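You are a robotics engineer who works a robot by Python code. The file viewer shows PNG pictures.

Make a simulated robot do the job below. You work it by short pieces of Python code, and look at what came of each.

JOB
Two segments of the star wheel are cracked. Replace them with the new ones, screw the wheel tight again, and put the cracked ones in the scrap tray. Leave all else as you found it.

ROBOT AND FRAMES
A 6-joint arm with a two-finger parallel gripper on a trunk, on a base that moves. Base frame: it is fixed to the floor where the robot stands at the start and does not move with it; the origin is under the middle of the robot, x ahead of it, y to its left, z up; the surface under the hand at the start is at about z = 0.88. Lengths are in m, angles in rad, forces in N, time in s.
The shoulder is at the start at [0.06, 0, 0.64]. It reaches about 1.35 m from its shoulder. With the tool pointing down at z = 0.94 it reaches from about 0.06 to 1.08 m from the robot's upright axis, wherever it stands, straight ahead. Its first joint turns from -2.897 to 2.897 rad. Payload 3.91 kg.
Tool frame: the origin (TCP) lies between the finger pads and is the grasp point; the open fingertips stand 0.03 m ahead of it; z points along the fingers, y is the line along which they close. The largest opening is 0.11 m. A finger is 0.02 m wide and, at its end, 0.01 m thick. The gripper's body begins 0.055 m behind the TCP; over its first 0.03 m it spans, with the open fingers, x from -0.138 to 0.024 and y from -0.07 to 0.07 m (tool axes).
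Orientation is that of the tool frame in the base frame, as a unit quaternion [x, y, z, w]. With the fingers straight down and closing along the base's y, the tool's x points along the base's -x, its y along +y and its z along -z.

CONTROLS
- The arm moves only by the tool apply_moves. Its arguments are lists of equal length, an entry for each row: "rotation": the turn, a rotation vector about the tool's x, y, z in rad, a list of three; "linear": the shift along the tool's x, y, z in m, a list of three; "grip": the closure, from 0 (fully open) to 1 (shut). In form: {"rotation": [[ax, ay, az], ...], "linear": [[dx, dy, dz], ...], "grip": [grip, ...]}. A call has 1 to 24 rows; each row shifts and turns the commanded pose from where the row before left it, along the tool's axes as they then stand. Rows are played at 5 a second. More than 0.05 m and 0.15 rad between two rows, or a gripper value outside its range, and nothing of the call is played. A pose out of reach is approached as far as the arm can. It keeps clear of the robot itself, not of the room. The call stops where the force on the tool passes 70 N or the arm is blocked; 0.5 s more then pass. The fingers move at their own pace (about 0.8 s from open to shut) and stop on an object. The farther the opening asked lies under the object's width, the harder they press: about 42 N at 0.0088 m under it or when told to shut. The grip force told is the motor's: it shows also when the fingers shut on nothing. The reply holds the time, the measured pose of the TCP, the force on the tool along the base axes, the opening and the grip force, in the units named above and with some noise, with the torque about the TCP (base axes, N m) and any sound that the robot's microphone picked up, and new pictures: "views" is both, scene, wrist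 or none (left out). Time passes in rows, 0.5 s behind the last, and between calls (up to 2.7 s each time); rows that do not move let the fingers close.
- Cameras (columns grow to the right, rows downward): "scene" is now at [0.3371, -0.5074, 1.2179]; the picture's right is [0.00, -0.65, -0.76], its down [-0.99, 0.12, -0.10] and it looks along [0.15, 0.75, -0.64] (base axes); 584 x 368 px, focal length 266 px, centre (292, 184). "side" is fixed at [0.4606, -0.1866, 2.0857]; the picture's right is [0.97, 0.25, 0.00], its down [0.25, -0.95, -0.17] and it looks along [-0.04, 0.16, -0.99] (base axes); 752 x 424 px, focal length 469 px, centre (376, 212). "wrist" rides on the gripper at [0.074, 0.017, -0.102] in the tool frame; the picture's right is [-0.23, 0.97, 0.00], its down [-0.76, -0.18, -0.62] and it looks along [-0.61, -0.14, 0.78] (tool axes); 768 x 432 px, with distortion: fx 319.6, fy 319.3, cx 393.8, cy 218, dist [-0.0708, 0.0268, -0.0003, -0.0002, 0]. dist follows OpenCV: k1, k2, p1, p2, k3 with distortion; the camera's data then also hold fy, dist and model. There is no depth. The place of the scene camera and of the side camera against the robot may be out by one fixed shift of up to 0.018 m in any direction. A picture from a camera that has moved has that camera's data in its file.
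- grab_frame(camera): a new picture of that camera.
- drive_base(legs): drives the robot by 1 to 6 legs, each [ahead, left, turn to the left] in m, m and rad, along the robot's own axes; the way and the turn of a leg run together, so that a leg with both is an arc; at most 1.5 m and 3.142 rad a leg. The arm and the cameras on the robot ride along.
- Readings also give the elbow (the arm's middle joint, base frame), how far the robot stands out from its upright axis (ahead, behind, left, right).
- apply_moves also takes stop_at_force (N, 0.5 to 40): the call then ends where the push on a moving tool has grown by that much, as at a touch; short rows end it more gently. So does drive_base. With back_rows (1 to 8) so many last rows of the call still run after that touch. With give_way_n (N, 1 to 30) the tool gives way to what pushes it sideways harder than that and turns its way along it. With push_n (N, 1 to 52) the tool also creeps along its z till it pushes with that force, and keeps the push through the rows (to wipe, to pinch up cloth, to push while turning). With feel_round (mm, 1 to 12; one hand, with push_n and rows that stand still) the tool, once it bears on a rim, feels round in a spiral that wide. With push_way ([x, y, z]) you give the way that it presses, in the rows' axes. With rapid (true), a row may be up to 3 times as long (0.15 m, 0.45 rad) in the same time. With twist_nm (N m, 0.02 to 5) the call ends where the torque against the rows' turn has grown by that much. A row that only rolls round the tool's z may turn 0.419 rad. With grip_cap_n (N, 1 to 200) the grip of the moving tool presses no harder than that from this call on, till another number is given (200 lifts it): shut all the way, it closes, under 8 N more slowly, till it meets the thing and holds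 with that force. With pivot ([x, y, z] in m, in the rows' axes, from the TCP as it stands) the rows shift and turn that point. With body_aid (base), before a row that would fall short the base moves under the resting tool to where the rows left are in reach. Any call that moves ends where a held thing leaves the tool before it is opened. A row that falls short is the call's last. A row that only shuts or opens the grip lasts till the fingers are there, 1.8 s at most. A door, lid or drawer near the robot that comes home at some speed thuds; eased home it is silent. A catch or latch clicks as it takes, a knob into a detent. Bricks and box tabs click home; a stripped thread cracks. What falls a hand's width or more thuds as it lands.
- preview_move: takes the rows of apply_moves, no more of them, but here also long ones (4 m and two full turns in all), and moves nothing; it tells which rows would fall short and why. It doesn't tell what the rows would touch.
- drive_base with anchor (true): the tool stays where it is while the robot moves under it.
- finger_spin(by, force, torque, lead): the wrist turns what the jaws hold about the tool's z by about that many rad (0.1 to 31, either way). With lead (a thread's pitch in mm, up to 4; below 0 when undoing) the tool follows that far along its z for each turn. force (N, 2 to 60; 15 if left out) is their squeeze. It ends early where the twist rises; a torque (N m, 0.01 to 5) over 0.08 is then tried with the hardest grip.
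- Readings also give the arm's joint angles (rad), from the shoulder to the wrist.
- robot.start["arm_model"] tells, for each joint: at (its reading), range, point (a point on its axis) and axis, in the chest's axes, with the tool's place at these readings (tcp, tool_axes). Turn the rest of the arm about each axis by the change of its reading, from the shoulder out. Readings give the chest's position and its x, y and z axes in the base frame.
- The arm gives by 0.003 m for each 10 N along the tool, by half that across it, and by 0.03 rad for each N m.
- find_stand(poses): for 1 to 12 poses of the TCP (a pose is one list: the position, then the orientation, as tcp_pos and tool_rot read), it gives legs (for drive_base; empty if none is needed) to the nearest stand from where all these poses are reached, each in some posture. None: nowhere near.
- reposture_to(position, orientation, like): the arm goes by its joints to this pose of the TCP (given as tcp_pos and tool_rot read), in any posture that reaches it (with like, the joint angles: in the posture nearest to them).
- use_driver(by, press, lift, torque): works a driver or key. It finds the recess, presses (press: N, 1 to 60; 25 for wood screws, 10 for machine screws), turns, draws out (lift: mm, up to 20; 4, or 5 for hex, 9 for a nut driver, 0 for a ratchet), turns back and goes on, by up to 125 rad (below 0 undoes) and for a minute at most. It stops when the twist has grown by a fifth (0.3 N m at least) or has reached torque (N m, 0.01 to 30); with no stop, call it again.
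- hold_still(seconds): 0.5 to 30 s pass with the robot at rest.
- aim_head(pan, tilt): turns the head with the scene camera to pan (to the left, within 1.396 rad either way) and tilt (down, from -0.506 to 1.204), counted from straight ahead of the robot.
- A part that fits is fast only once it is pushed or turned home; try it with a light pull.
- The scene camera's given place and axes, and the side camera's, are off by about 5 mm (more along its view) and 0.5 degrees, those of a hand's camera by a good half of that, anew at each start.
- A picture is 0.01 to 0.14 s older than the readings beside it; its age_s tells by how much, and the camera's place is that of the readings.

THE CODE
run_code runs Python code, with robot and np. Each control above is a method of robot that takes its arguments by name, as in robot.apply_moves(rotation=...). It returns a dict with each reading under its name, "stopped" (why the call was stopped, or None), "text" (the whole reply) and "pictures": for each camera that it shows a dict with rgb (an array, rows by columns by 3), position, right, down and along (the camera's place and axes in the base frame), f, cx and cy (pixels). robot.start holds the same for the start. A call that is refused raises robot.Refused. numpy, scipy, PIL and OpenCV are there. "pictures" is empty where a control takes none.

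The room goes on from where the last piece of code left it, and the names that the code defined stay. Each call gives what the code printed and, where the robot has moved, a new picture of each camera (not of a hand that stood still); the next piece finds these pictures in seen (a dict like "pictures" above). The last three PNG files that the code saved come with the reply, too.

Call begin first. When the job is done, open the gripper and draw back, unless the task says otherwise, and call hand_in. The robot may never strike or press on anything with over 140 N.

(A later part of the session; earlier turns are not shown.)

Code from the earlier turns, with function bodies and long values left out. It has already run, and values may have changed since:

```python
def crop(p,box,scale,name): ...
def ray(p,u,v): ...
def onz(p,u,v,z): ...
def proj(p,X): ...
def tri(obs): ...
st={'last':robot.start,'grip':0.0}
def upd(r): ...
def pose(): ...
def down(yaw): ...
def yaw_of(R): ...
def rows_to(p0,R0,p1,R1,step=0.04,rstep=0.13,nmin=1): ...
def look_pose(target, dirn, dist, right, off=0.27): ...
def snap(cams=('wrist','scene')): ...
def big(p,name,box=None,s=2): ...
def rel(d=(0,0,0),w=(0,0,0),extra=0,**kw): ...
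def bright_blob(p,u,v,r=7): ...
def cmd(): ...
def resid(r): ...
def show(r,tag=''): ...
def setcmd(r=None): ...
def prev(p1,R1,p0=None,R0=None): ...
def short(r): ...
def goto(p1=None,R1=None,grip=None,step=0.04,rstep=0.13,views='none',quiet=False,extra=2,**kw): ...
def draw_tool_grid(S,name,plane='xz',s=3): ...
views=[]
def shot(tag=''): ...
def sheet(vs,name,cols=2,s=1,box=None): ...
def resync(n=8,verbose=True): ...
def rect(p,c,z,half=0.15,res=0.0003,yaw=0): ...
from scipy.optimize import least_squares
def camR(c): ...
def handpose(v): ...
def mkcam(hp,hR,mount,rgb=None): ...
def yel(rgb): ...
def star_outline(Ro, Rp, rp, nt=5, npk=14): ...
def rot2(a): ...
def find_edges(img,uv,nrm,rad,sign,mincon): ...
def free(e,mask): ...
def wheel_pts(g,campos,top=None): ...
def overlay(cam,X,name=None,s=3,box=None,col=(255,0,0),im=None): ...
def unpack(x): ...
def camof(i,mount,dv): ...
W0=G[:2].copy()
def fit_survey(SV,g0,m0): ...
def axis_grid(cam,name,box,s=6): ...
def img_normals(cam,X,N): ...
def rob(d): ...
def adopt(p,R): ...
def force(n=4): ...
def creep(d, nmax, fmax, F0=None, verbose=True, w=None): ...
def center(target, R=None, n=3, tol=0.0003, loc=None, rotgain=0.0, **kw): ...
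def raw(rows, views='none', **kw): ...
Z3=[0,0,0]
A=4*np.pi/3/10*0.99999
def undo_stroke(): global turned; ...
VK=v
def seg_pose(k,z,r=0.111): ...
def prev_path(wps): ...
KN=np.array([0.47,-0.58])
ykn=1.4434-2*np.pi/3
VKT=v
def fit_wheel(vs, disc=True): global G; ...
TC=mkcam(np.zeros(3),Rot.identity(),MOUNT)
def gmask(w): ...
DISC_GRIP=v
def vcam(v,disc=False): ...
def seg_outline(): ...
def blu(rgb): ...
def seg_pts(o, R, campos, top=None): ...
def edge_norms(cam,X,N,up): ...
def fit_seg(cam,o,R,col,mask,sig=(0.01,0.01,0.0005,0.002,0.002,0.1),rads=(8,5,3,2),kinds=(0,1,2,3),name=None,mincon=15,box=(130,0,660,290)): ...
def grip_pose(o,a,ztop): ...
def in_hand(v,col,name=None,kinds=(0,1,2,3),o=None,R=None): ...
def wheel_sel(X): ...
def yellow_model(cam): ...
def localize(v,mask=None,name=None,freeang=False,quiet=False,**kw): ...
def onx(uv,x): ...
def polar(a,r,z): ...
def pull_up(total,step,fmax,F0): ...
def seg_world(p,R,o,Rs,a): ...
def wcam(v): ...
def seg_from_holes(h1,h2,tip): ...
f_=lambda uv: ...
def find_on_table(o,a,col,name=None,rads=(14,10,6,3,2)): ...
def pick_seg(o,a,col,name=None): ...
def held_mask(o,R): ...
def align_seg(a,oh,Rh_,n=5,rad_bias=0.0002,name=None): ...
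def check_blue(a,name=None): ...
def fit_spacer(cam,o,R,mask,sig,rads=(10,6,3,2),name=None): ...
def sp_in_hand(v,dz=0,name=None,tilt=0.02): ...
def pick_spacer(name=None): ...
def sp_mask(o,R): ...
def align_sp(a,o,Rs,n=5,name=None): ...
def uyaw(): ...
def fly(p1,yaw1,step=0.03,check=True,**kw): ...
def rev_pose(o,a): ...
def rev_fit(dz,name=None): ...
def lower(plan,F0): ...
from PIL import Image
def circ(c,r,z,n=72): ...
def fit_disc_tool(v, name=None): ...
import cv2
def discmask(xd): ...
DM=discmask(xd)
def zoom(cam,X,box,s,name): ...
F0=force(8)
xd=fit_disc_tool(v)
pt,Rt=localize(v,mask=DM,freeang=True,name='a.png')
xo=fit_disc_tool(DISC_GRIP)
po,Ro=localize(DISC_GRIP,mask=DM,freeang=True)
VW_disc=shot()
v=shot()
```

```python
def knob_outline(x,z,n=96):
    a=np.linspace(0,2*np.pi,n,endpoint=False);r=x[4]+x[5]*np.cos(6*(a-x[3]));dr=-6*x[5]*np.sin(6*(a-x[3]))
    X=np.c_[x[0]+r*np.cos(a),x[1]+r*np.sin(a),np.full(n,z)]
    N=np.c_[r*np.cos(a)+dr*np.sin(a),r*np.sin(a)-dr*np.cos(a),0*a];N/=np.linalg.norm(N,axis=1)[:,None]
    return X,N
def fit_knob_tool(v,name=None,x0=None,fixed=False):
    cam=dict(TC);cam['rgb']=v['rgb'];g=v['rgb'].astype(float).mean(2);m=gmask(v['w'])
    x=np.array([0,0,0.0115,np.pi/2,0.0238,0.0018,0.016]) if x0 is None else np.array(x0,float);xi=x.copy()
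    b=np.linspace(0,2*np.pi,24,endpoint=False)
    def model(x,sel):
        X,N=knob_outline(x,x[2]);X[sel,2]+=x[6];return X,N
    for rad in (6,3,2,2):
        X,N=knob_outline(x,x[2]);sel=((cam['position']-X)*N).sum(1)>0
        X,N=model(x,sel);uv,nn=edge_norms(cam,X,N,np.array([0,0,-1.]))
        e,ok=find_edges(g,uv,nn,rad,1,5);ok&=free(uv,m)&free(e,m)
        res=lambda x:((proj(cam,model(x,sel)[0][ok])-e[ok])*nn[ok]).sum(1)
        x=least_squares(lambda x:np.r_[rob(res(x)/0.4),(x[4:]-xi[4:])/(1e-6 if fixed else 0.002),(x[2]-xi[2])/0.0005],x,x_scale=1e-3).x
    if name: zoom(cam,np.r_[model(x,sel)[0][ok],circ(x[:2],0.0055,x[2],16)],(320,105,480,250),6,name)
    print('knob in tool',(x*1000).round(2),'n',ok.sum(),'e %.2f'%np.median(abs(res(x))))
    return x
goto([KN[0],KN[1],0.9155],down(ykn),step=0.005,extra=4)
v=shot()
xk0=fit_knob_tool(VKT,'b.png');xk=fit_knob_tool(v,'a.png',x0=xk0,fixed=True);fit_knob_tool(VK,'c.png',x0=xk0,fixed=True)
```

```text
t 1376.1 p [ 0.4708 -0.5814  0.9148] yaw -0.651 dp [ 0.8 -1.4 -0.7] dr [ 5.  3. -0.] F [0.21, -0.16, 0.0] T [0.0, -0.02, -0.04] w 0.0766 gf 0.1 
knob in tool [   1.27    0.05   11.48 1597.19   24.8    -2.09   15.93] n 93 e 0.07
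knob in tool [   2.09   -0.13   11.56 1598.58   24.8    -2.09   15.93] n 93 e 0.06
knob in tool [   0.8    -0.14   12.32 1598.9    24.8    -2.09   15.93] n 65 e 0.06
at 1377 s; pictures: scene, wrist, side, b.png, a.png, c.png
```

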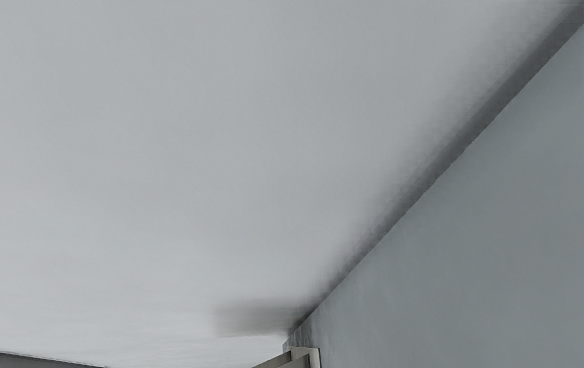

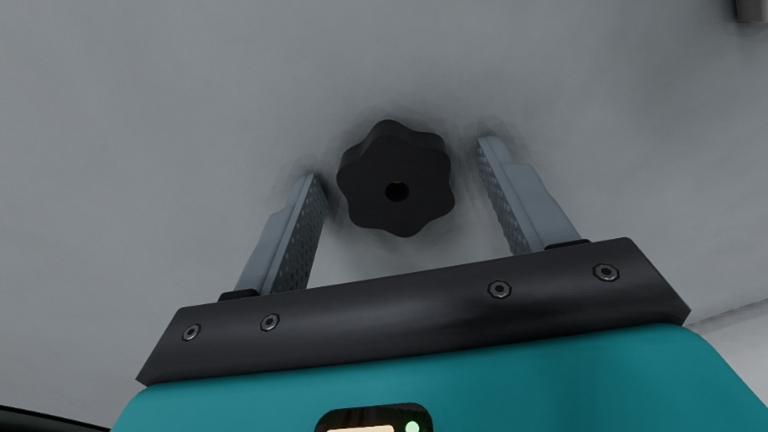

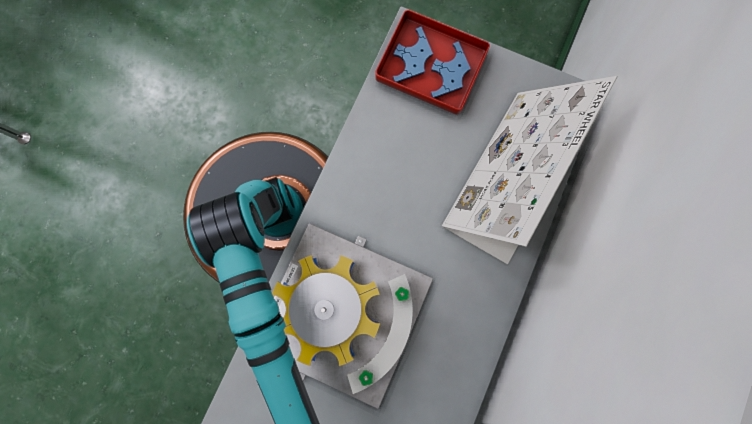

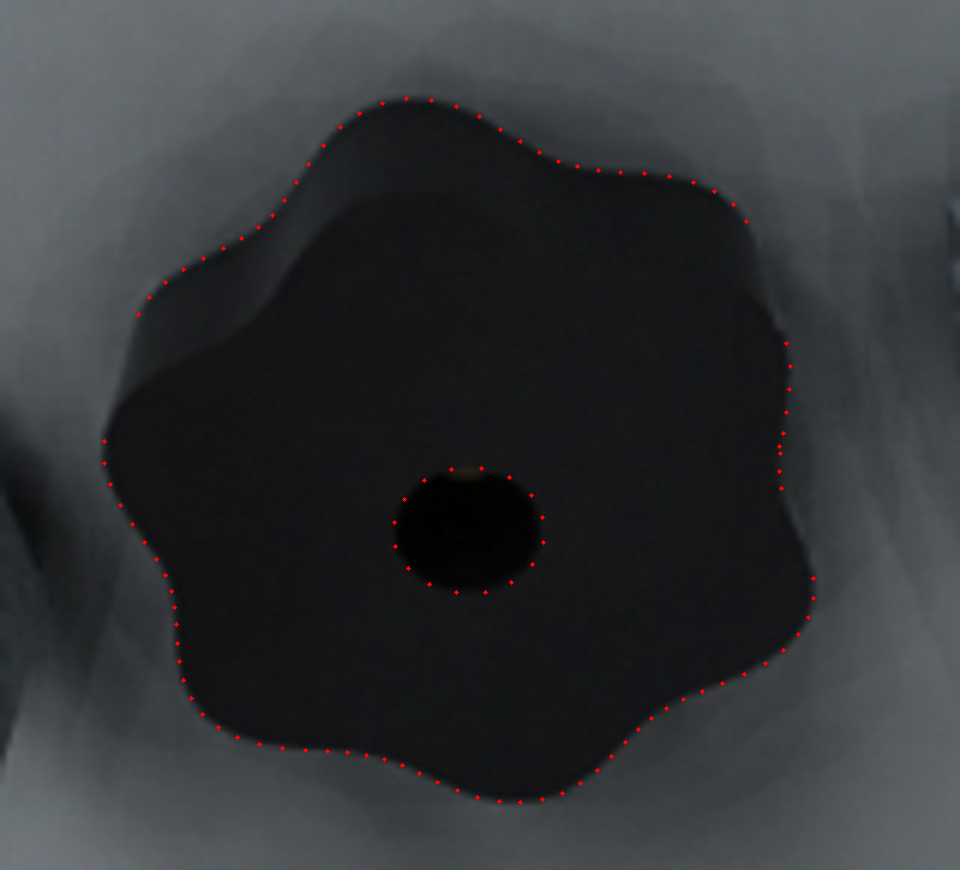

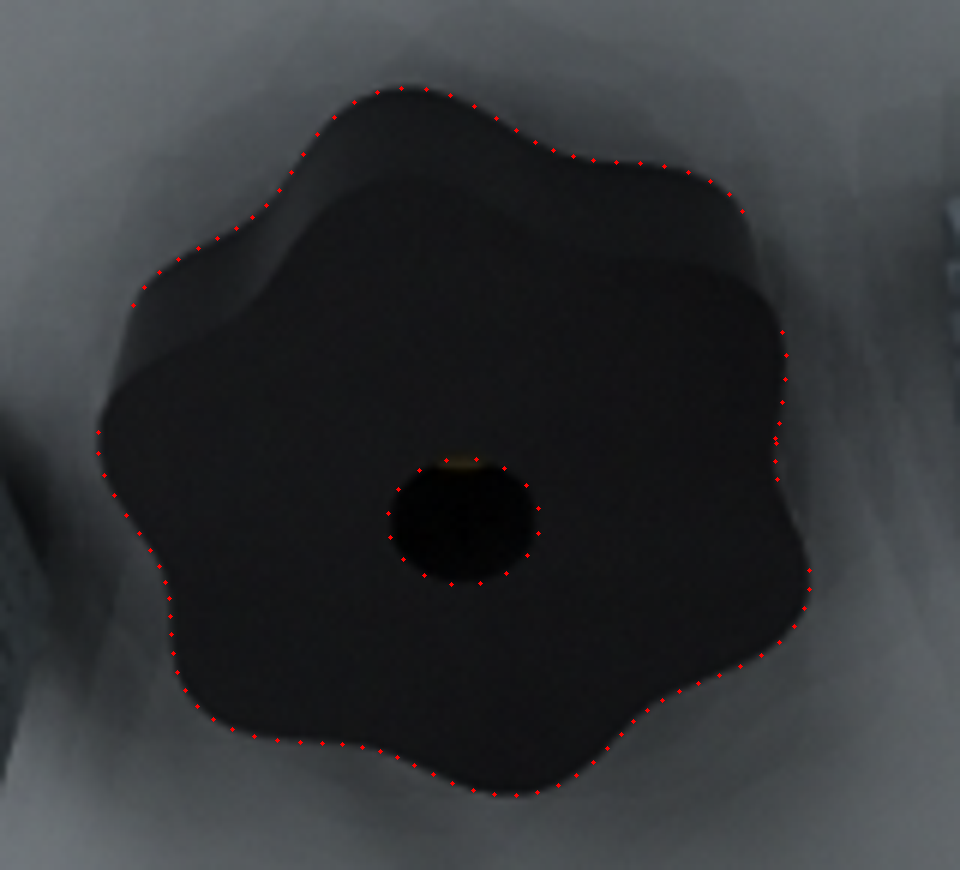

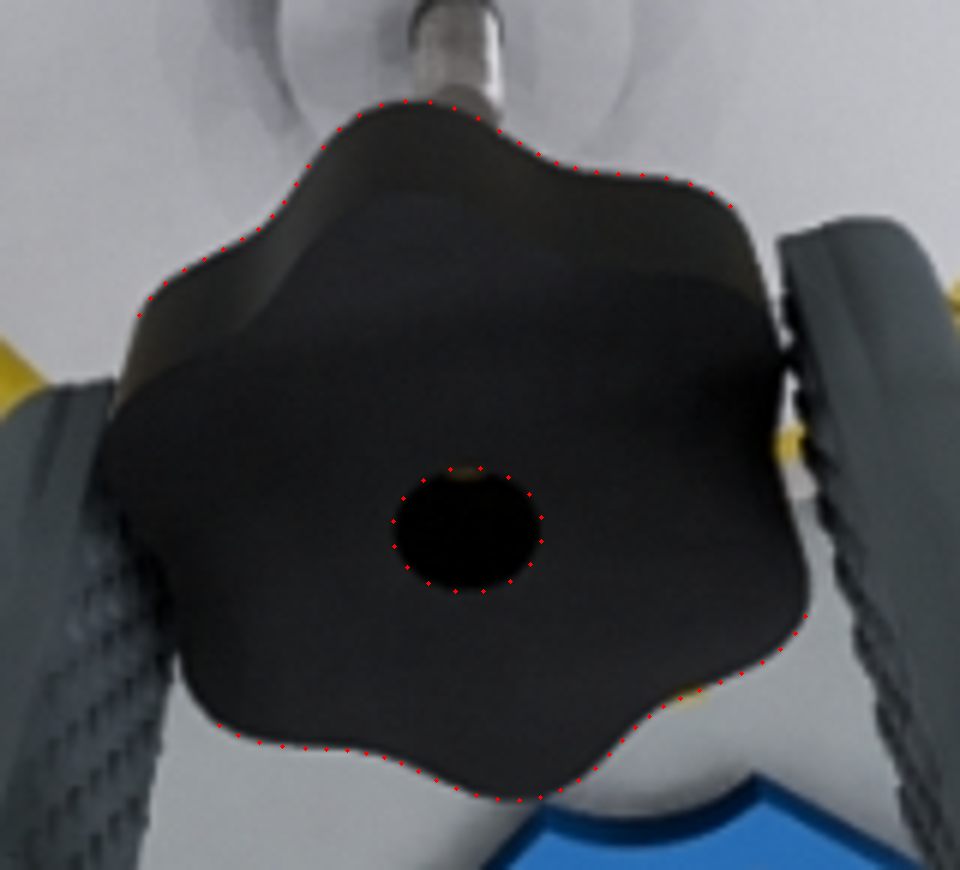

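```python
for i in range(4):
    xk=fit_knob_tool(shot(),x0=xk,fixed=True);e=np.array([xk[0]-0.0004,xk[1],0])
    if np.linalg.norm(e)<0.0004: break
    p,R=cmd();goto(p+R.apply(e),quiet=True,extra=3)
goto(grip=0.48,extra=3,quiet=True);goto(grip=1.0,extra=5)
xk=fit_knob_tool(shot(),x0=xk,fixed=True)
goto(cmd()[0]+[0,0,0.01],step=0.002);print(force(6))
goto(cmd()[0]+[0,0,0.06],step=0.01)
v=shot();xk=fit_knob_tool(v,'a.png',x0=xk,fixed=True)
```

```text
knob in tool [   2.1    -0.14   11.55 1598.54   24.8    -2.09   15.93] n 93 e 0.07
knob in tool [   0.39   -0.01   11.96 1597.68   24.8    -2.09   15.93] n 93 e 0.05
 t 1381.3 p [ 0.4683 -0.5798  0.9158] yaw -0.649 dp [-0.3 -0.7  0.3] dr [6. 4. 2.] F [0.06, 0.09, 0.52] T [-0.01, 0.02, -0.04] w 0.0513 gf 41.6 
knob in tool [   0.62   -0.14   11.3  1596.95   24.8    -2.09   15.93] n 67 e 0.07
 t 1383.3 p [ 0.4689 -0.5798  0.9247] yaw -0.649 dp [ 0.3 -0.7 -0.8] dr [6. 4. 2.] F [-0.4, 0.13, -0.31] T [-0.01, 0.02, 0.02] w 0.0513 gf 42.2 
[ 0.3   0.05 -0.66]
 t 1386.3 p [ 0.4697 -0.5794  0.9851] yaw -0.649 dp [ 1.1 -0.3 -0.4] dr [6. 6. 2.] F [-0.2, -0.15, -0.42] T [-0.01, 0.0, -0.01] w 0.0513 gf 41.7 
knob in tool [   0.53   -0.13   11.45 1597.02   24.8    -2.09   15.93] n 65 e 0.06
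at 1387 s; pictures: scene, wrist, side, a.png
```

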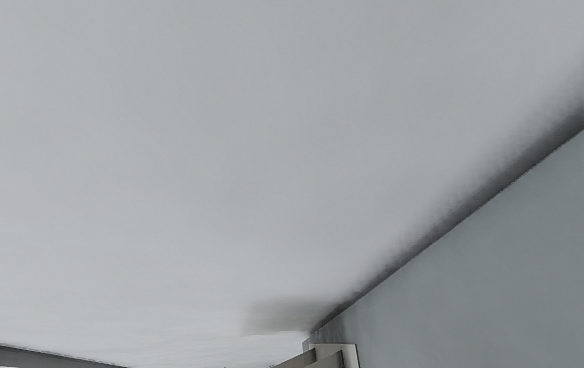

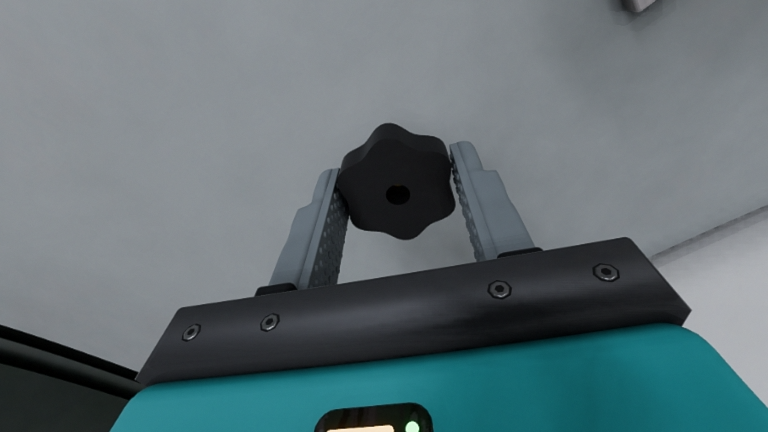

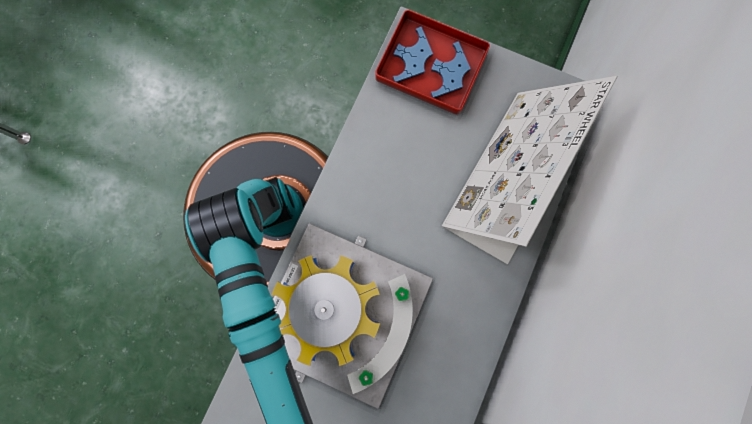

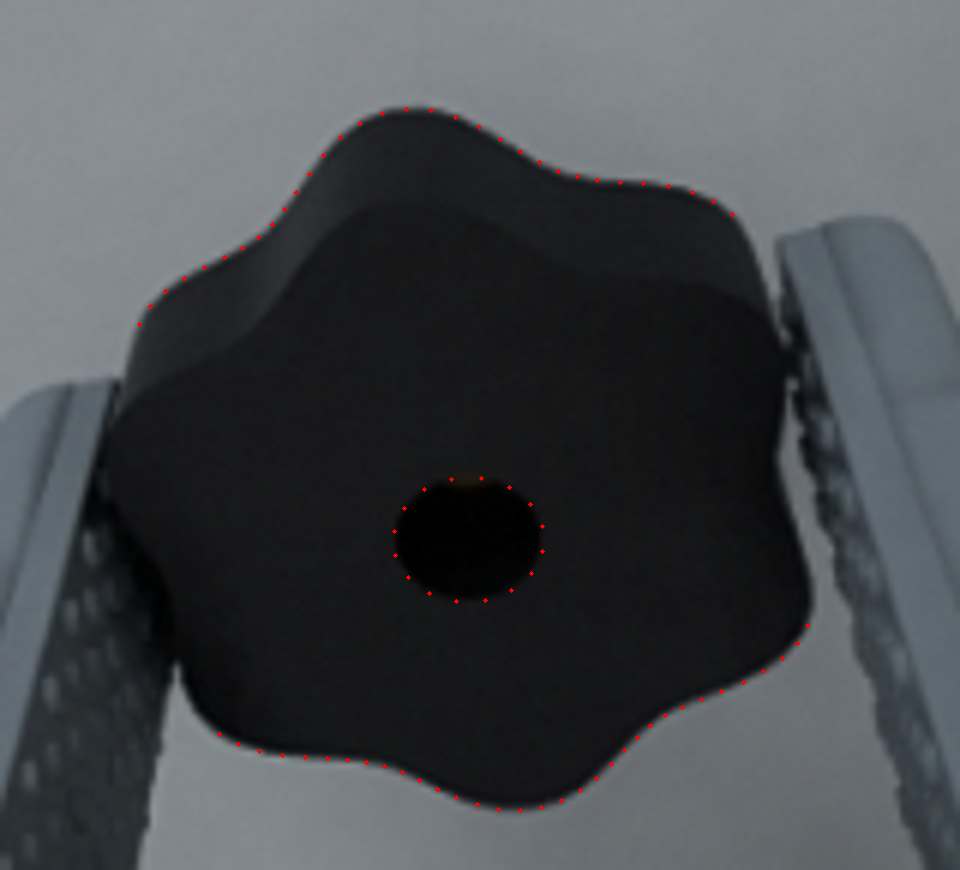

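```python
goto([KN[0],KN[1],1.14],down(ykn),step=0.03,quiet=True)
r=upd(robot.aim_head(pan=-1.39,tilt=-0.154));show(r)
fly([W0[0],W0[1],1.14],1.443,step=0.03)
goto([W0[0],W0[1],1.106],down(1.443),step=0.008)
for i in range(4): goto(quiet=True)
resync(5)
goto([W0[0],W0[1],1.104],down(1.443),step=0.008,extra=3)
def wheelmask(v):
    cam=wcam(v);uv=proj(cam,np.r_[circ(W0,0.083,1.017),circ(W0,0.083,1.011)]);uk=proj(dict(TC),np.r_[circ([0,0],0.03,0.01),circ([0,0],0.03,0.03)])
    m=np.zeros((432,768),np.uint8)
    for u in (uv,uk): cv2.fillConvexPoly(m,cv2.convexHull(np.clip(u,-3000,3000).astype(np.int32)),1)
    return m>0
def locW(v,**kw): return localize(v,mask=wheelmask(v),freeang=True,**kw)
v=shot();xk=fit_knob_tool(v,x0=xk,fixed=True);pt,Rt=locW(v,name='a.png');print(pt,pt+Rt.apply(xk[:3]+[0,0,0.024]),W0)
print(robot.preview_move(rotation=[[0,0,A]]*10,linear=[[0,0,0.003]]*10,grip=[1]*10)['text'])
```

```text
t 1391.4 p [ 0.472  -0.5821  1.1393] yaw -0.649 dp [ 2.  -2.1 -0.7] dr [6. 4. 2.] F [-0.4, 0.1, -0.4] T [0.02, 0.03, -0.01] w 0.0513 gf 42.3 
 t 1397.1 p [ 0.3573 -0.2451  1.1382] yaw 1.443 dp [ 1.   0.2 -1.8] dr [2. 7. 0.] F [0.14, 0.61, -0.88] T [0.0, -0.01, 0.01] w 0.0513 gf 41.8 
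 t 1398.5 p [ 0.3567 -0.2462  1.1048] yaw 1.443 dp [ 0.4 -0.9 -1.2] dr [2. 7. 0.] F [0.27, -0.13, -0.99] T [0.02, 0.0, -0.03] w 0.0513 gf 42.1 
resync 5 [ 0.35 -0.93 -1.12  1.86  6.96  0.49] sd [0.   0.   0.04 0.   0.   0.  ]
 t 1402.2 p [ 0.3569 -0.246   1.1041] yaw 1.446 dp [ 0.6 -0.7  0.1] dr [-2. -1.  3.] F [-0.23, -0.06, -0.73] T [0.0, 0.01, 0.0] w 0.0513 gf 42.1 
knob in tool [   0.55   -0.15   11.47 1597.52   24.8    -2.09   15.93] n 65 e 0.06
loc n 107 e 0.17 true-cmd [0.23 0.54 0.23] [ 0.9 -0.4  2.6] vs readings [-0.1  1.4  0.2  1.9 -1.2  0.  -1.9]
[ 0.3566 -0.2447  1.1042] [ 0.3567 -0.2453  1.0688] [ 0.3563 -0.2453]
every row is in reach
at 1403 s; pictures: scene, wrist, side, a.png
```

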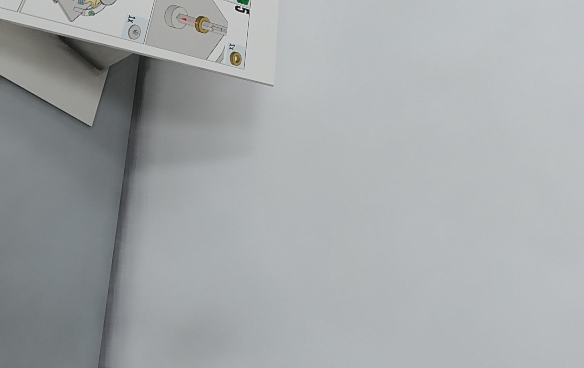

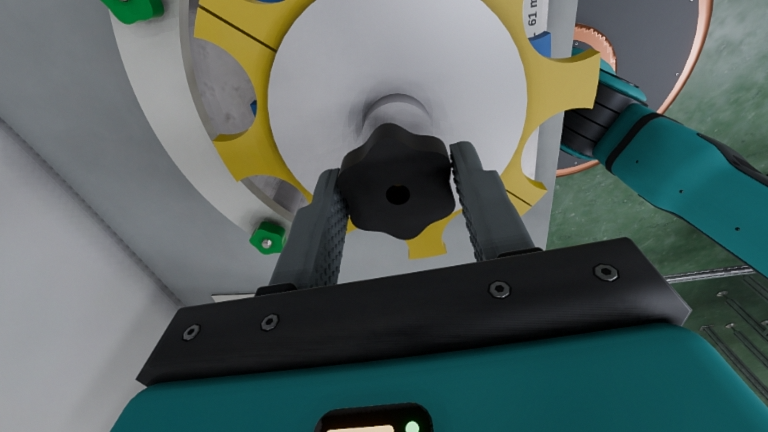

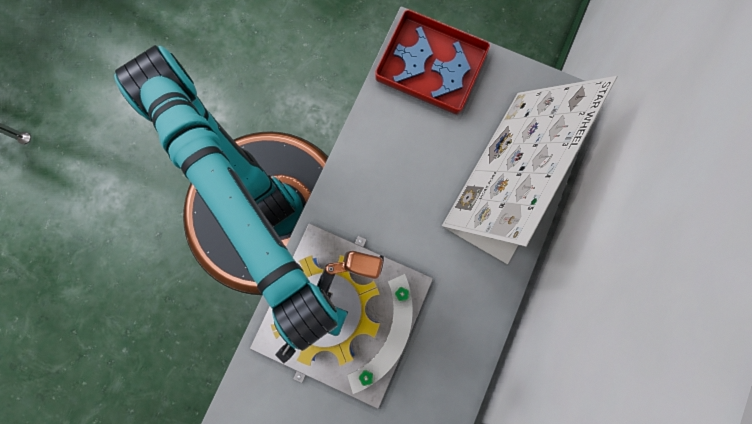

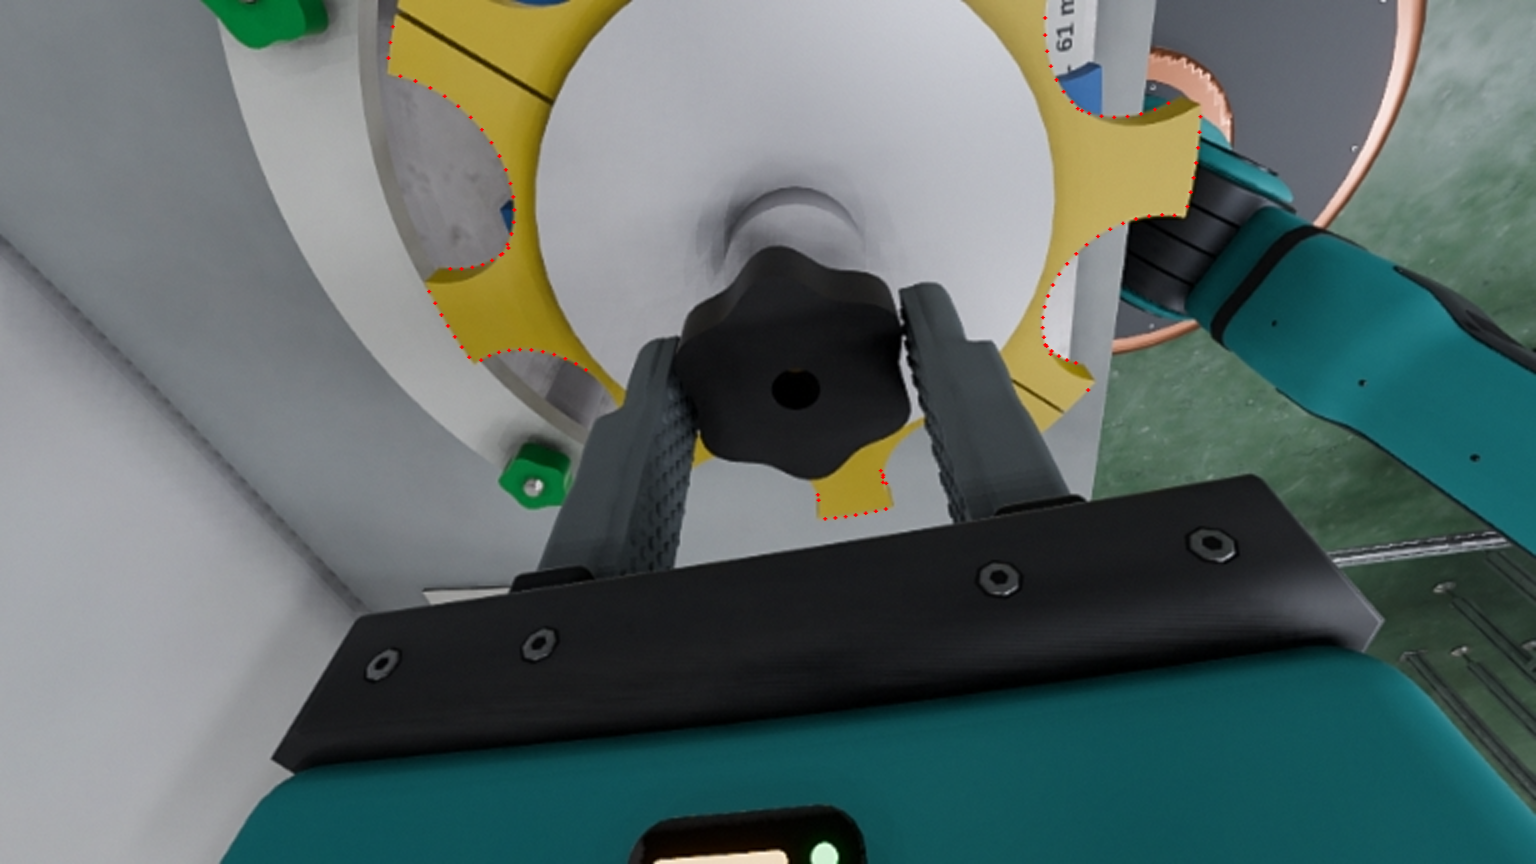

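```python
F0=force(8);print(F0)
print(lower([(0.002,3,3.0),(0.001,7,3.0),(0.002,6,3.0),(0.0007,10,4.0)],F0))
v=shot();xk=fit_knob_tool(v,x0=xk,fixed=True);pt,Rt=locW(v);print(pt,'knob top',pt+Rt.apply(xk[:3]))
```

```text
[ 0.02  0.   -0.66]
  z 1.1020 read [0.3559, -0.2464, 1.1018] dF [-0.2  0.2 -0. ] T [0.04, -0.01, 0.02] w 0.0513
  z 1.1000 read [0.356, -0.245, 1.0993] dF [-0.1 -0.3 -0.2] T [0.02, -0.02, 0.02] w 0.0513
  z 1.0980 read [0.356, -0.2449, 1.0992] dF [-0.3  0.  -0. ] T [-0.02, -0.02, -0.04] w 0.0513
  z 1.0970 read [0.3549, -0.2445, 1.0983] dF [-0.   0.   0.3] T [-0.03, 0.0, 0.02] w 0.0513
  z 1.0960 read [0.3558, -0.2447, 1.0956] dF [-0.   0.5 -0.2] T [0.01, 0.0, 0.01] w 0.0513
  z 1.0950 read [0.3569, -0.2467, 1.0949] dF [-0.3 -0.  -0.5] T [0.01, -0.02, -0.02] w 0.0513
  z 1.0940 read [0.3565, -0.2451, 1.0947] dF [-0.2  0.2 -0.3] T [-0.02, 0.0, -0.03] w 0.0513
  z 1.0930 read [0.3555, -0.2463, 1.0931] dF [-0.   0.1 -0.2] T [0.0, -0.02, -0.06] w 0.0513
  z 1.0920 read [0.3555, -0.2463, 1.0932] dF [-0.2 -0.5 -0.1] T [-0.02, 0.02, 0.0] w 0.0513
  z 1.0910 read [0.3564, -0.2464, 1.0929] dF [ 0.4 -0.  -0.2] T [-0.01, 0.0, 0.0] w 0.0513
  z 1.0890 read [0.355, -0.2463, 1.0891] dF [-0.   0.2  0.1] T [0.01, 0.02, 0.02] w 0.0513
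  z 1.0870 read [0.3566, -0.2453, 1.0874] dF [-0.1  0.1 -0.2] T [-0.01, 0.0, -0.05] w 0.0513
  z 1.0850 read [0.3561, -0.2454, 1.0856] dF [ 0.   0.1 -0.3] T [0.01, 0.02, -0.02] w 0.0513
  z 1.0830 read [0.3557, -0.2449, 1.082] dF [-0.  -0.2  0.1] T [-0.01, 0.01, -0.01] w 0.0513
  z 1.0810 read [0.3558, -0.2452, 1.0817] dF [ 0.1  0.  -0. ] T [-0.02, 0.0, 0.0] w 0.0513
  z 1.0790 read [0.3562, -0.2457, 1.0798] dF [-0.3 -0.   0.1] T [0.0, 0.05, 0.05] w 0.0513
  z 1.0783 read [0.3556, -0.244, 1.0796] dF [-0.6 -0.1 -0. ] T [0.01, 0.02, -0.01] w 0.0513
  z 1.0776 read [0.3567, -0.2447, 1.0764] dF [ 0.  -0.1  0.2] T [-0.01, 0.04, 0.01] w 0.0513
  z 1.0769 read [0.3567, -0.2447, 1.0764] dF [-0.   0.1 -0.5] T [0.04, 0.04, 0.01] w 0.0513
  z 1.0762 read [0.3557, -0.2446, 1.0772] dF [0.2 0.1 0.4] T [0.04, -0.01, 0.02] w 0.0513
  z 1.0755 read [0.3557, -0.2446, 1.0772] dF [-0.1 -0.1 -0.1] T [0.0, -0.01, -0.05] w 0.0513
  z 1.0748 read [0.3569, -0.2461, 1.0757] dF [-0.2 -0.1  0.2] T [-0.01, -0.01, 0.01] w 0.0513
  z 1.0741 read [0.3563, -0.2449, 1.075] dF [-1.2  0.1  0.5] T [0.01, 0.07, -0.05] w 0.0513
  z 1.0734 read [0.3563, -0.2449, 1.075] dF [-0.9  0.3  0.3] T [-0.01, 0.06, -0.01] w 0.0513
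  z 1.0727 read [0.3562, -0.2449, 1.075] dF [-0.7  0.3  3.3] T [0.0, 0.04, -0.03] w 0.0513
  z 1.0720 read [0.3562, -0.2449, 1.075] dF [-0.3  0.2  5.8] T [0.03, 0.08, -0.01] w 0.0513
True
knob in tool [   0.56   -0.13   11.69 1597.85   24.8    -2.09   15.93] n 60 e 0.06
loc n 106 e 0.16 true-cmd [0.16 0.58 2.1 ] [0.4 0.5 1. ] vs readings [ 1.2  0.3 -0.7  1.7 -2.1  0.  -3.6]
[ 0.3565 -0.2447  1.0741] knob top [ 0.3566 -0.2453  1.0624]
at 1434 s; pictures: scene, wrist, side
```

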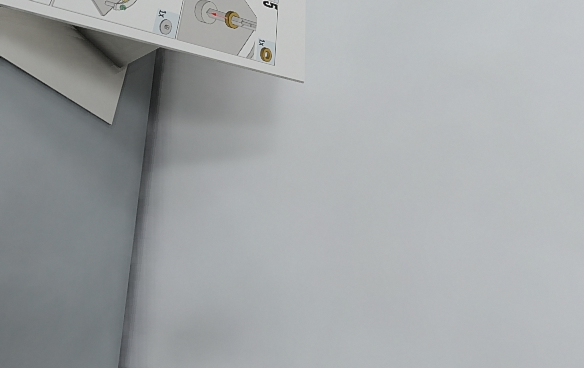

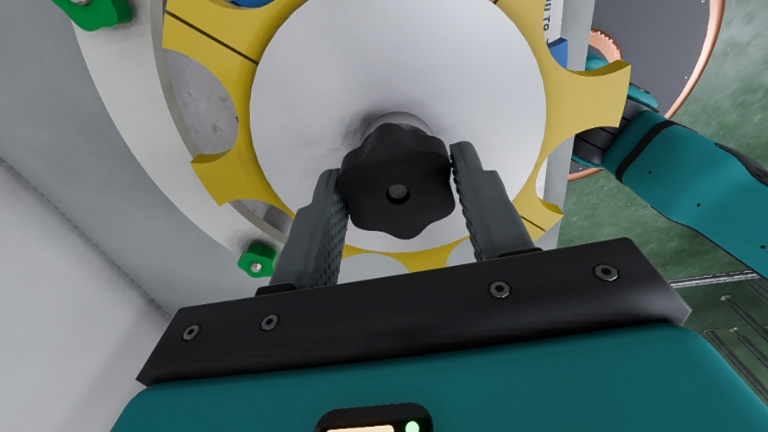

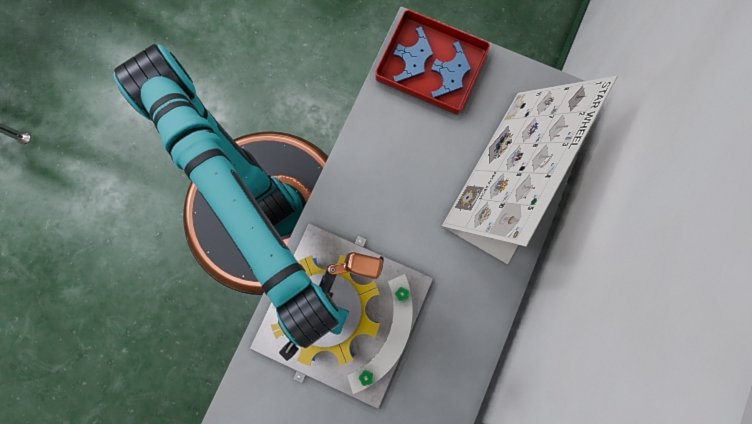

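```python
def snd(r):
    for l in r['text'].split('\n'):
        if any(k in l.lower() for k in('sound','click','crack','hear','thud')): print('   >>',l[:300])
turned_in=0
B=A/3
for k in range(5):
    r=raw([([0,0,B],[0,0,B/2/np.pi*0.0015],1)]*6+[(Z3,Z3,1)]*4,twist_nm=0.3);snd(r)
    print(k,'yaw %.3f'%uyaw(),r['tcp_pos'],'F',r.get('mean force'),'T',r['torque'],r['grip_width'],r['stopped'])
    if r['stopped'] or short(r): break
    turned_in+=6*B
v=shot();xk=fit_knob_tool(v,x0=xk,fixed=True);pt,Rt=locW(v);print(pt,'knob top',pt+Rt.apply(xk[:3]))
```

```text
0 yaw 0.605 [0.3564, -0.245, 1.0748] F [2.41, -0.1, 5.3] T [0.22, 0.11, 0.02] 0.0513 None
1 yaw -0.232 [0.3564, -0.2453, 1.0746] F [4.8, -3.28, 5.29] T [-0.01, 0.01, 0.05] 0.0513 None
2 yaw -1.070 [0.3568, -0.2457, 1.0741] F [2.22, -0.67, 2.65] T [0.02, 0.0, 0.03] 0.0513 None
3 yaw -1.908 [0.3566, -0.2456, 1.0739] F [-1.52, -3.13, 2.97] T [0.02, -0.02, 0.03] 0.0513 None
4 yaw -2.746 [0.3564, -0.2455, 1.0737] F [-1.44, -1.56, 2.58] T [-0.11, 0.17, 0.02] 0.0513 None
knob in tool [   0.54   -0.13   11.72 1597.6    24.8    -2.09   15.93] n 58 e 0.05
loc n 118 e 0.16 true-cmd [-0.2  -0.15  2.14] [-1.2 -1.8  2.1] vs readings [ 0.1  0.2 -0.4  0.2 -0.5  0.  -1.8]
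[ 0.3561 -0.2454  1.0731] knob top [ 0.3566 -0.2451  1.0614]
at 1445 s; pictures: scene, wrist, side
```

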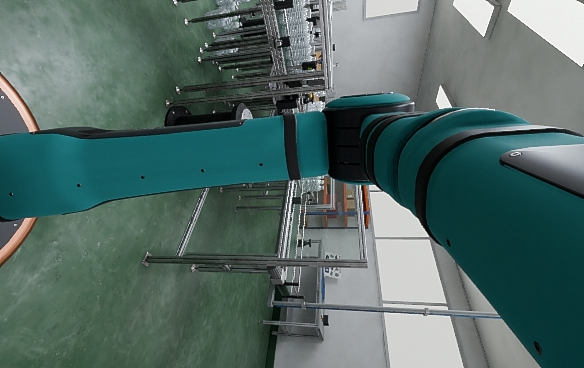

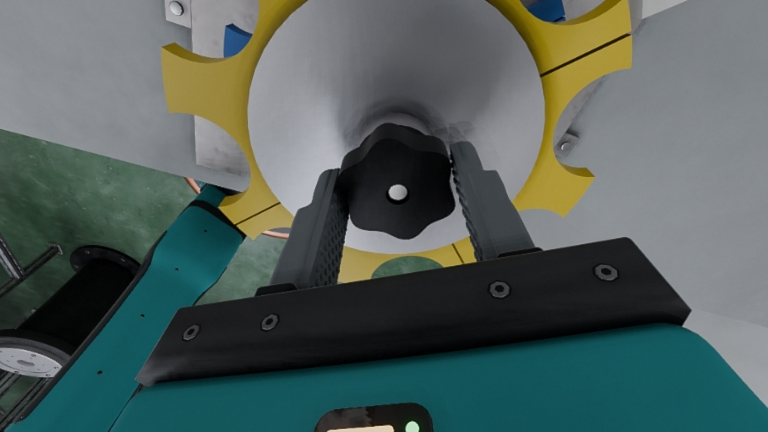

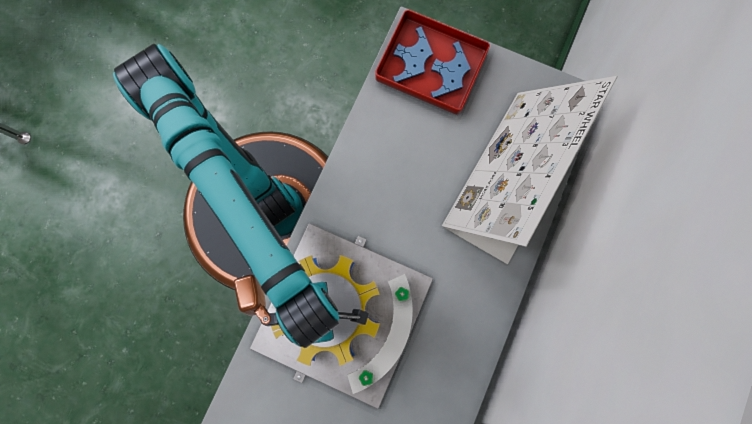

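```python
for dz in (0.002,0.001,0.001):
    r=raw([(Z3,[0,0,-dz],1)]+[(Z3,Z3,1)]*5);print(round(st['cp'][2],4),r['tcp_pos'],r['mean force'])
    if r['mean force'][2]<-3: break
p=cmd()[0].copy();p[2]=1.0728;r=goto(p,extra=4,quiet=True);print(r['mean force'])
```

```text
1.073 [0.3563, -0.2455, 1.0737] [1.4, -1.02, -2.81]
1.074 [0.3563, -0.2455, 1.0737] [2.45, 0.18, -6.35]
[2.61, -0.67, -3.87]
at 1448 s; pictures: scene, wrist, side
```

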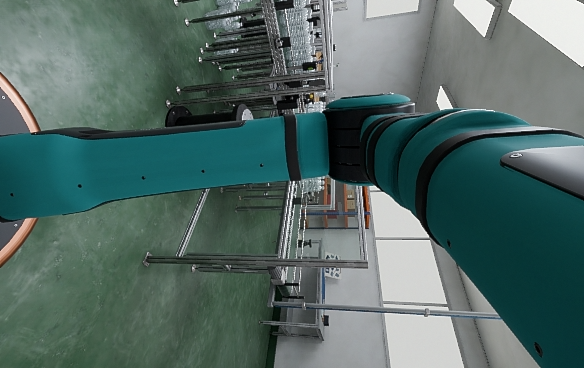

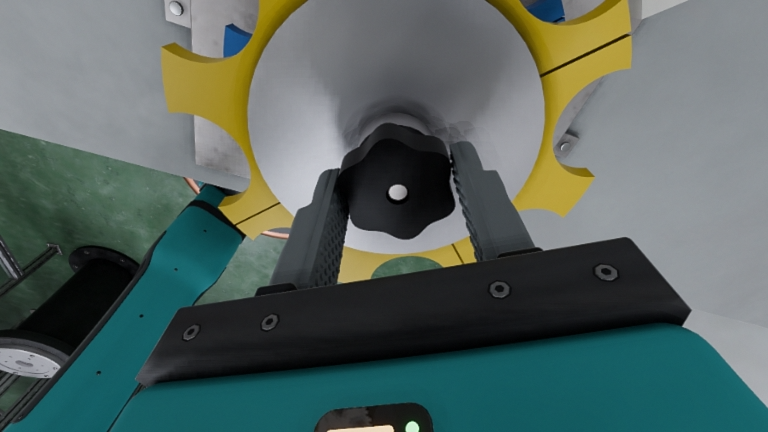

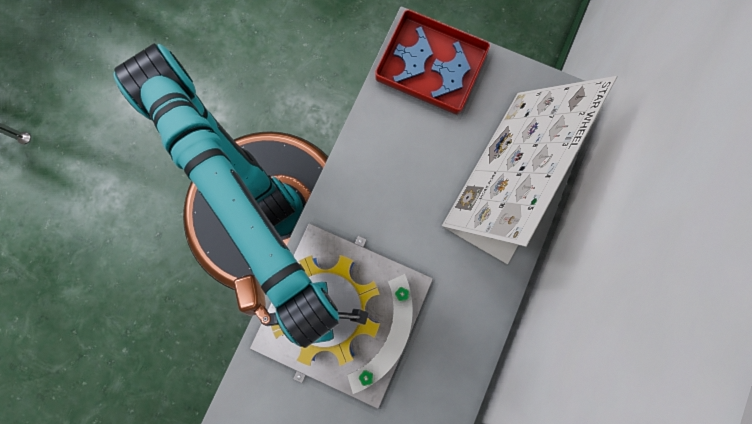

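```python
raw([(Z3,[0,0,0.0008],1)]+[(Z3,Z3,1)]*2)
def regrip(n=10):
    r=raw([(Z3,Z3,0.35)]*3+[([0,0,-A],Z3,0.35)]*n+[(Z3,Z3,0.35)]*3)
    assert not(r['stopped'] or short(r))
    v=shot();x=fit_knob_tool(v,x0=xk,fixed=True);pt,Rt=locW(v,quiet=True);print('   knob top',pt+Rt.apply(x[:3]),'dth %.4f'%v['dth'])
    r=raw([(Z3,Z3,0.48),(Z3,Z3,1.0)]+[(Z3,Z3,1.0)]*5);print('   grip',r['grip_width'],r.get('mean force'),r['torque'])
def do_stroke(tw=0.3):
    global turned_in
    for k in range(5):
        r=raw([([0,0,B],[0,0,B/2/np.pi*0.0015],1)]*6+[(Z3,Z3,1)]*3,twist_nm=tw);snd(r)
        print(k,'yaw %.3f'%uyaw(),r['tcp_pos'],'F',r.get('mean force'),'T',r['torque'],r['grip_width'],r['stopped'])
        if r['stopped'] or short(r): return False
        turned_in+=6*B
    return True
for s in range(3):
    regrip()
    if not do_stroke(): break
v=shot();x=fit_knob_tool(v,x0=xk,fixed=True);pt,Rt=locW(v);print(pt,'knob top',pt+Rt.apply(x[:3]),turned_in/2/np.pi)
```

```text
knob in tool [   1.01   -0.63   12.15 1597.67   24.8    -2.09   15.93] n 92 e 0.08
   knob top [ 0.3566 -0.2453  1.0614] dth -0.0026
   grip 0.0514 [0.49, 0.2, -0.07] [-0.01, 0.01, -0.02]
0 yaw 0.605 [0.3572, -0.2461, 1.0732] F [2.34, 1.06, 0.2] T [0.01, 0.0, 0.04] 0.0514 None
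1 yaw -0.232 [0.3571, -0.2464, 1.0732] F [4.7, 0.43, -0.23] T [-0.03, -0.04, 0.05] 0.0514 None
2 yaw -1.070 [0.3568, -0.2468, 1.073] F [4.11, -2.45, -0.03] T [0.0, 0.03, 0.04] 0.0514 None
3 yaw -1.908 [0.3562, -0.246, 1.0728] F [-1.18, -2.93, 0.28] T [-0.02, -0.02, 0.05] 0.0514 None
4 yaw -2.746 [0.3558, -0.2457, 1.0726] F [-2.1, -0.82, -0.34] T [-0.14, 0.21, 0.07] 0.0514 None
knob in tool [   0.55   -0.02   12.6  1597.54   24.8    -2.09   15.93] n 89 e 0.09
   knob top [ 0.3566 -0.2453  1.0604] dth -0.0032
   grip 0.0511 [-0.73, 0.39, 0.06] [0.03, -0.03, 0.05]
0 yaw 0.605 [0.3563, -0.2454, 1.0723] F [1.19, -0.41, -0.07] T [0.16, 0.09, 0.04] 0.0511 None
1 yaw -0.232 [0.3563, -0.2456, 1.0721] F [0.13, -1.36, -0.1] T [-0.02, 0.02, 0.0] 0.0511 None
2 yaw -1.070 [0.3562, -0.2457, 1.0719] F [1.25, -4.06, 0.19] T [0.0, -0.01, 0.04] 0.0511 None
3 yaw -1.908 [0.3561, -0.2457, 1.0717] F [-1.01, -2.62, -0.21] T [0.02, -0.02, 0.02] 0.0511 None
4 yaw -2.746 [0.3565, -0.2457, 1.0718] F [0.58, 0.05, -0.74] T [0.08, -0.04, 0.03] 0.0511 None
knob in tool [   0.31   -0.35   14.07 1598.73   24.8    -2.09   15.93] n 90 e 0.10
   knob top [ 0.3565 -0.2453  1.0595] dth -0.0022
   grip 0.0513 [-0.22, 0.41, 0.0] [-0.06, -0.1, -0.04]
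0 yaw 0.605 [0.3558, -0.2452, 1.0739] F [0.88, 0.99, -0.07] T [-0.18, 0.07, 0.03] 0.0513 None
1 yaw -0.232 [0.3558, -0.2451, 1.0737] F [-0.02, 0.65, 0.08] T [0.05, -0.05, -0.03] 0.0513 None
2 yaw -1.070 [0.3566, -0.2455, 1.073] F [2.6, 0.99, -0.15] T [-0.23, 0.06, 0.05] 0.0513 None
3 yaw -1.908 [0.3567, -0.2455, 1.0729] F [1.63, 0.08, 0.17] T [0.17, 0.39, -0.01] 0.0513 None
4 yaw -2.746 [0.3566, -0.2457, 1.0726] F [3.48, -0.78, -0.09] T [0.19, 0.26, 0.08] 0.0513 None
knob in tool [   0.23   -0.1    14.08 1599.5    24.8    -2.09   15.93] n 63 e 0.09
loc n 117 e 0.17 true-cmd [ 0.1  -0.06  3.64] [ 4.5 -1.6  0.4] vs readings [ 0.3  1.1 -0.3  0.7 -0.1  0.  -2.4]
[ 0.3564 -0.2453  1.0726] knob top [ 0.3566 -0.2451  1.0586] 2.66664
at 1497 s; pictures: scene, wrist, side
```

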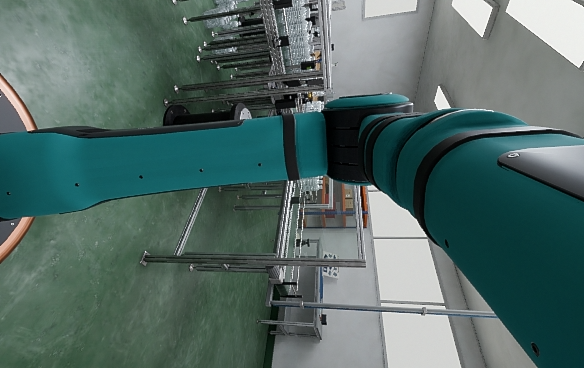

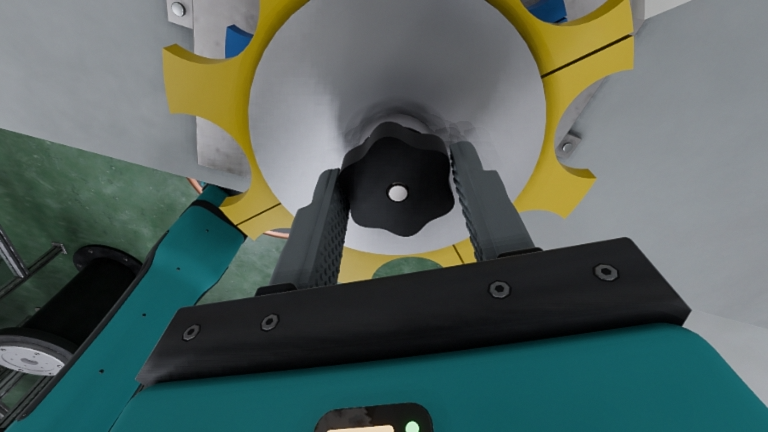

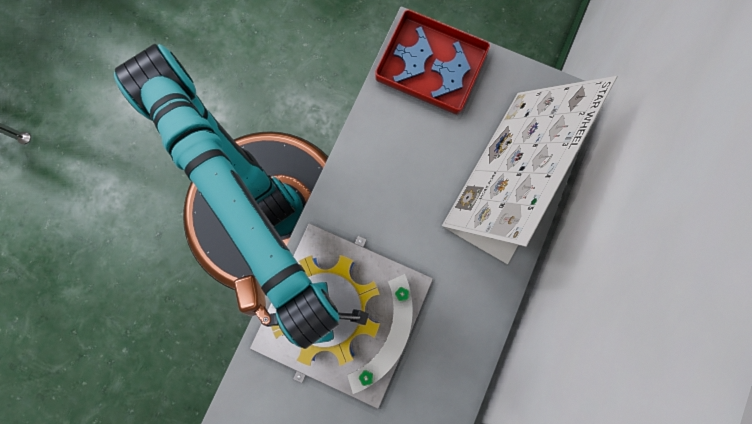

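```python
for i,w in enumerate(views[:60]):
    if np.linalg.norm(w['mp'][:2]-W0)<0.01 and w['mp'][2]<1.13:
        yw=np.arctan2(*w['mR'].apply([-1,0,0])[[1,0]])
        print(i,w['mp'],'yaw %.3f'%yw,w.get('w'),w.get('tag'))
```

```text
20 [ 0.3552 -0.2464  1.0984] yaw -1.692 0.1101 
21 [ 0.3576 -0.244   1.0548] yaw -1.702 0.1101 
22 [ 0.3574 -0.246   1.0698] yaw -1.702 0.1101 
23 [ 0.3559 -0.2454  1.069 ] yaw -1.702 0.1101 
24 [ 0.3557 -0.2457  1.0678] yaw -1.702 0.1101 
25 [ 0.3556 -0.2459  1.0704] yaw 1.442 0.0511 
26 [ 0.3574 -0.2459  1.0735] yaw 1.439 0.0514 
27 [ 0.3565 -0.2447  1.0767] yaw 1.445 0.0514 
31 [ 0.357  -0.2442  1.0503] yaw -0.943 0.0771 
32 [ 0.3562 -0.2459  1.0484] yaw -0.943 0.0771 
33 [ 0.3558 -0.2459  1.0508] yaw -0.942 0.0416 
36 [ 0.3563 -0.2459  1.1292] yaw -1.697 0.1097 open
37 [ 0.3562 -0.2453  1.1297] yaw -0.148 0.1097 open
at 1497 s; pictures: none, as the robot has not moved
```

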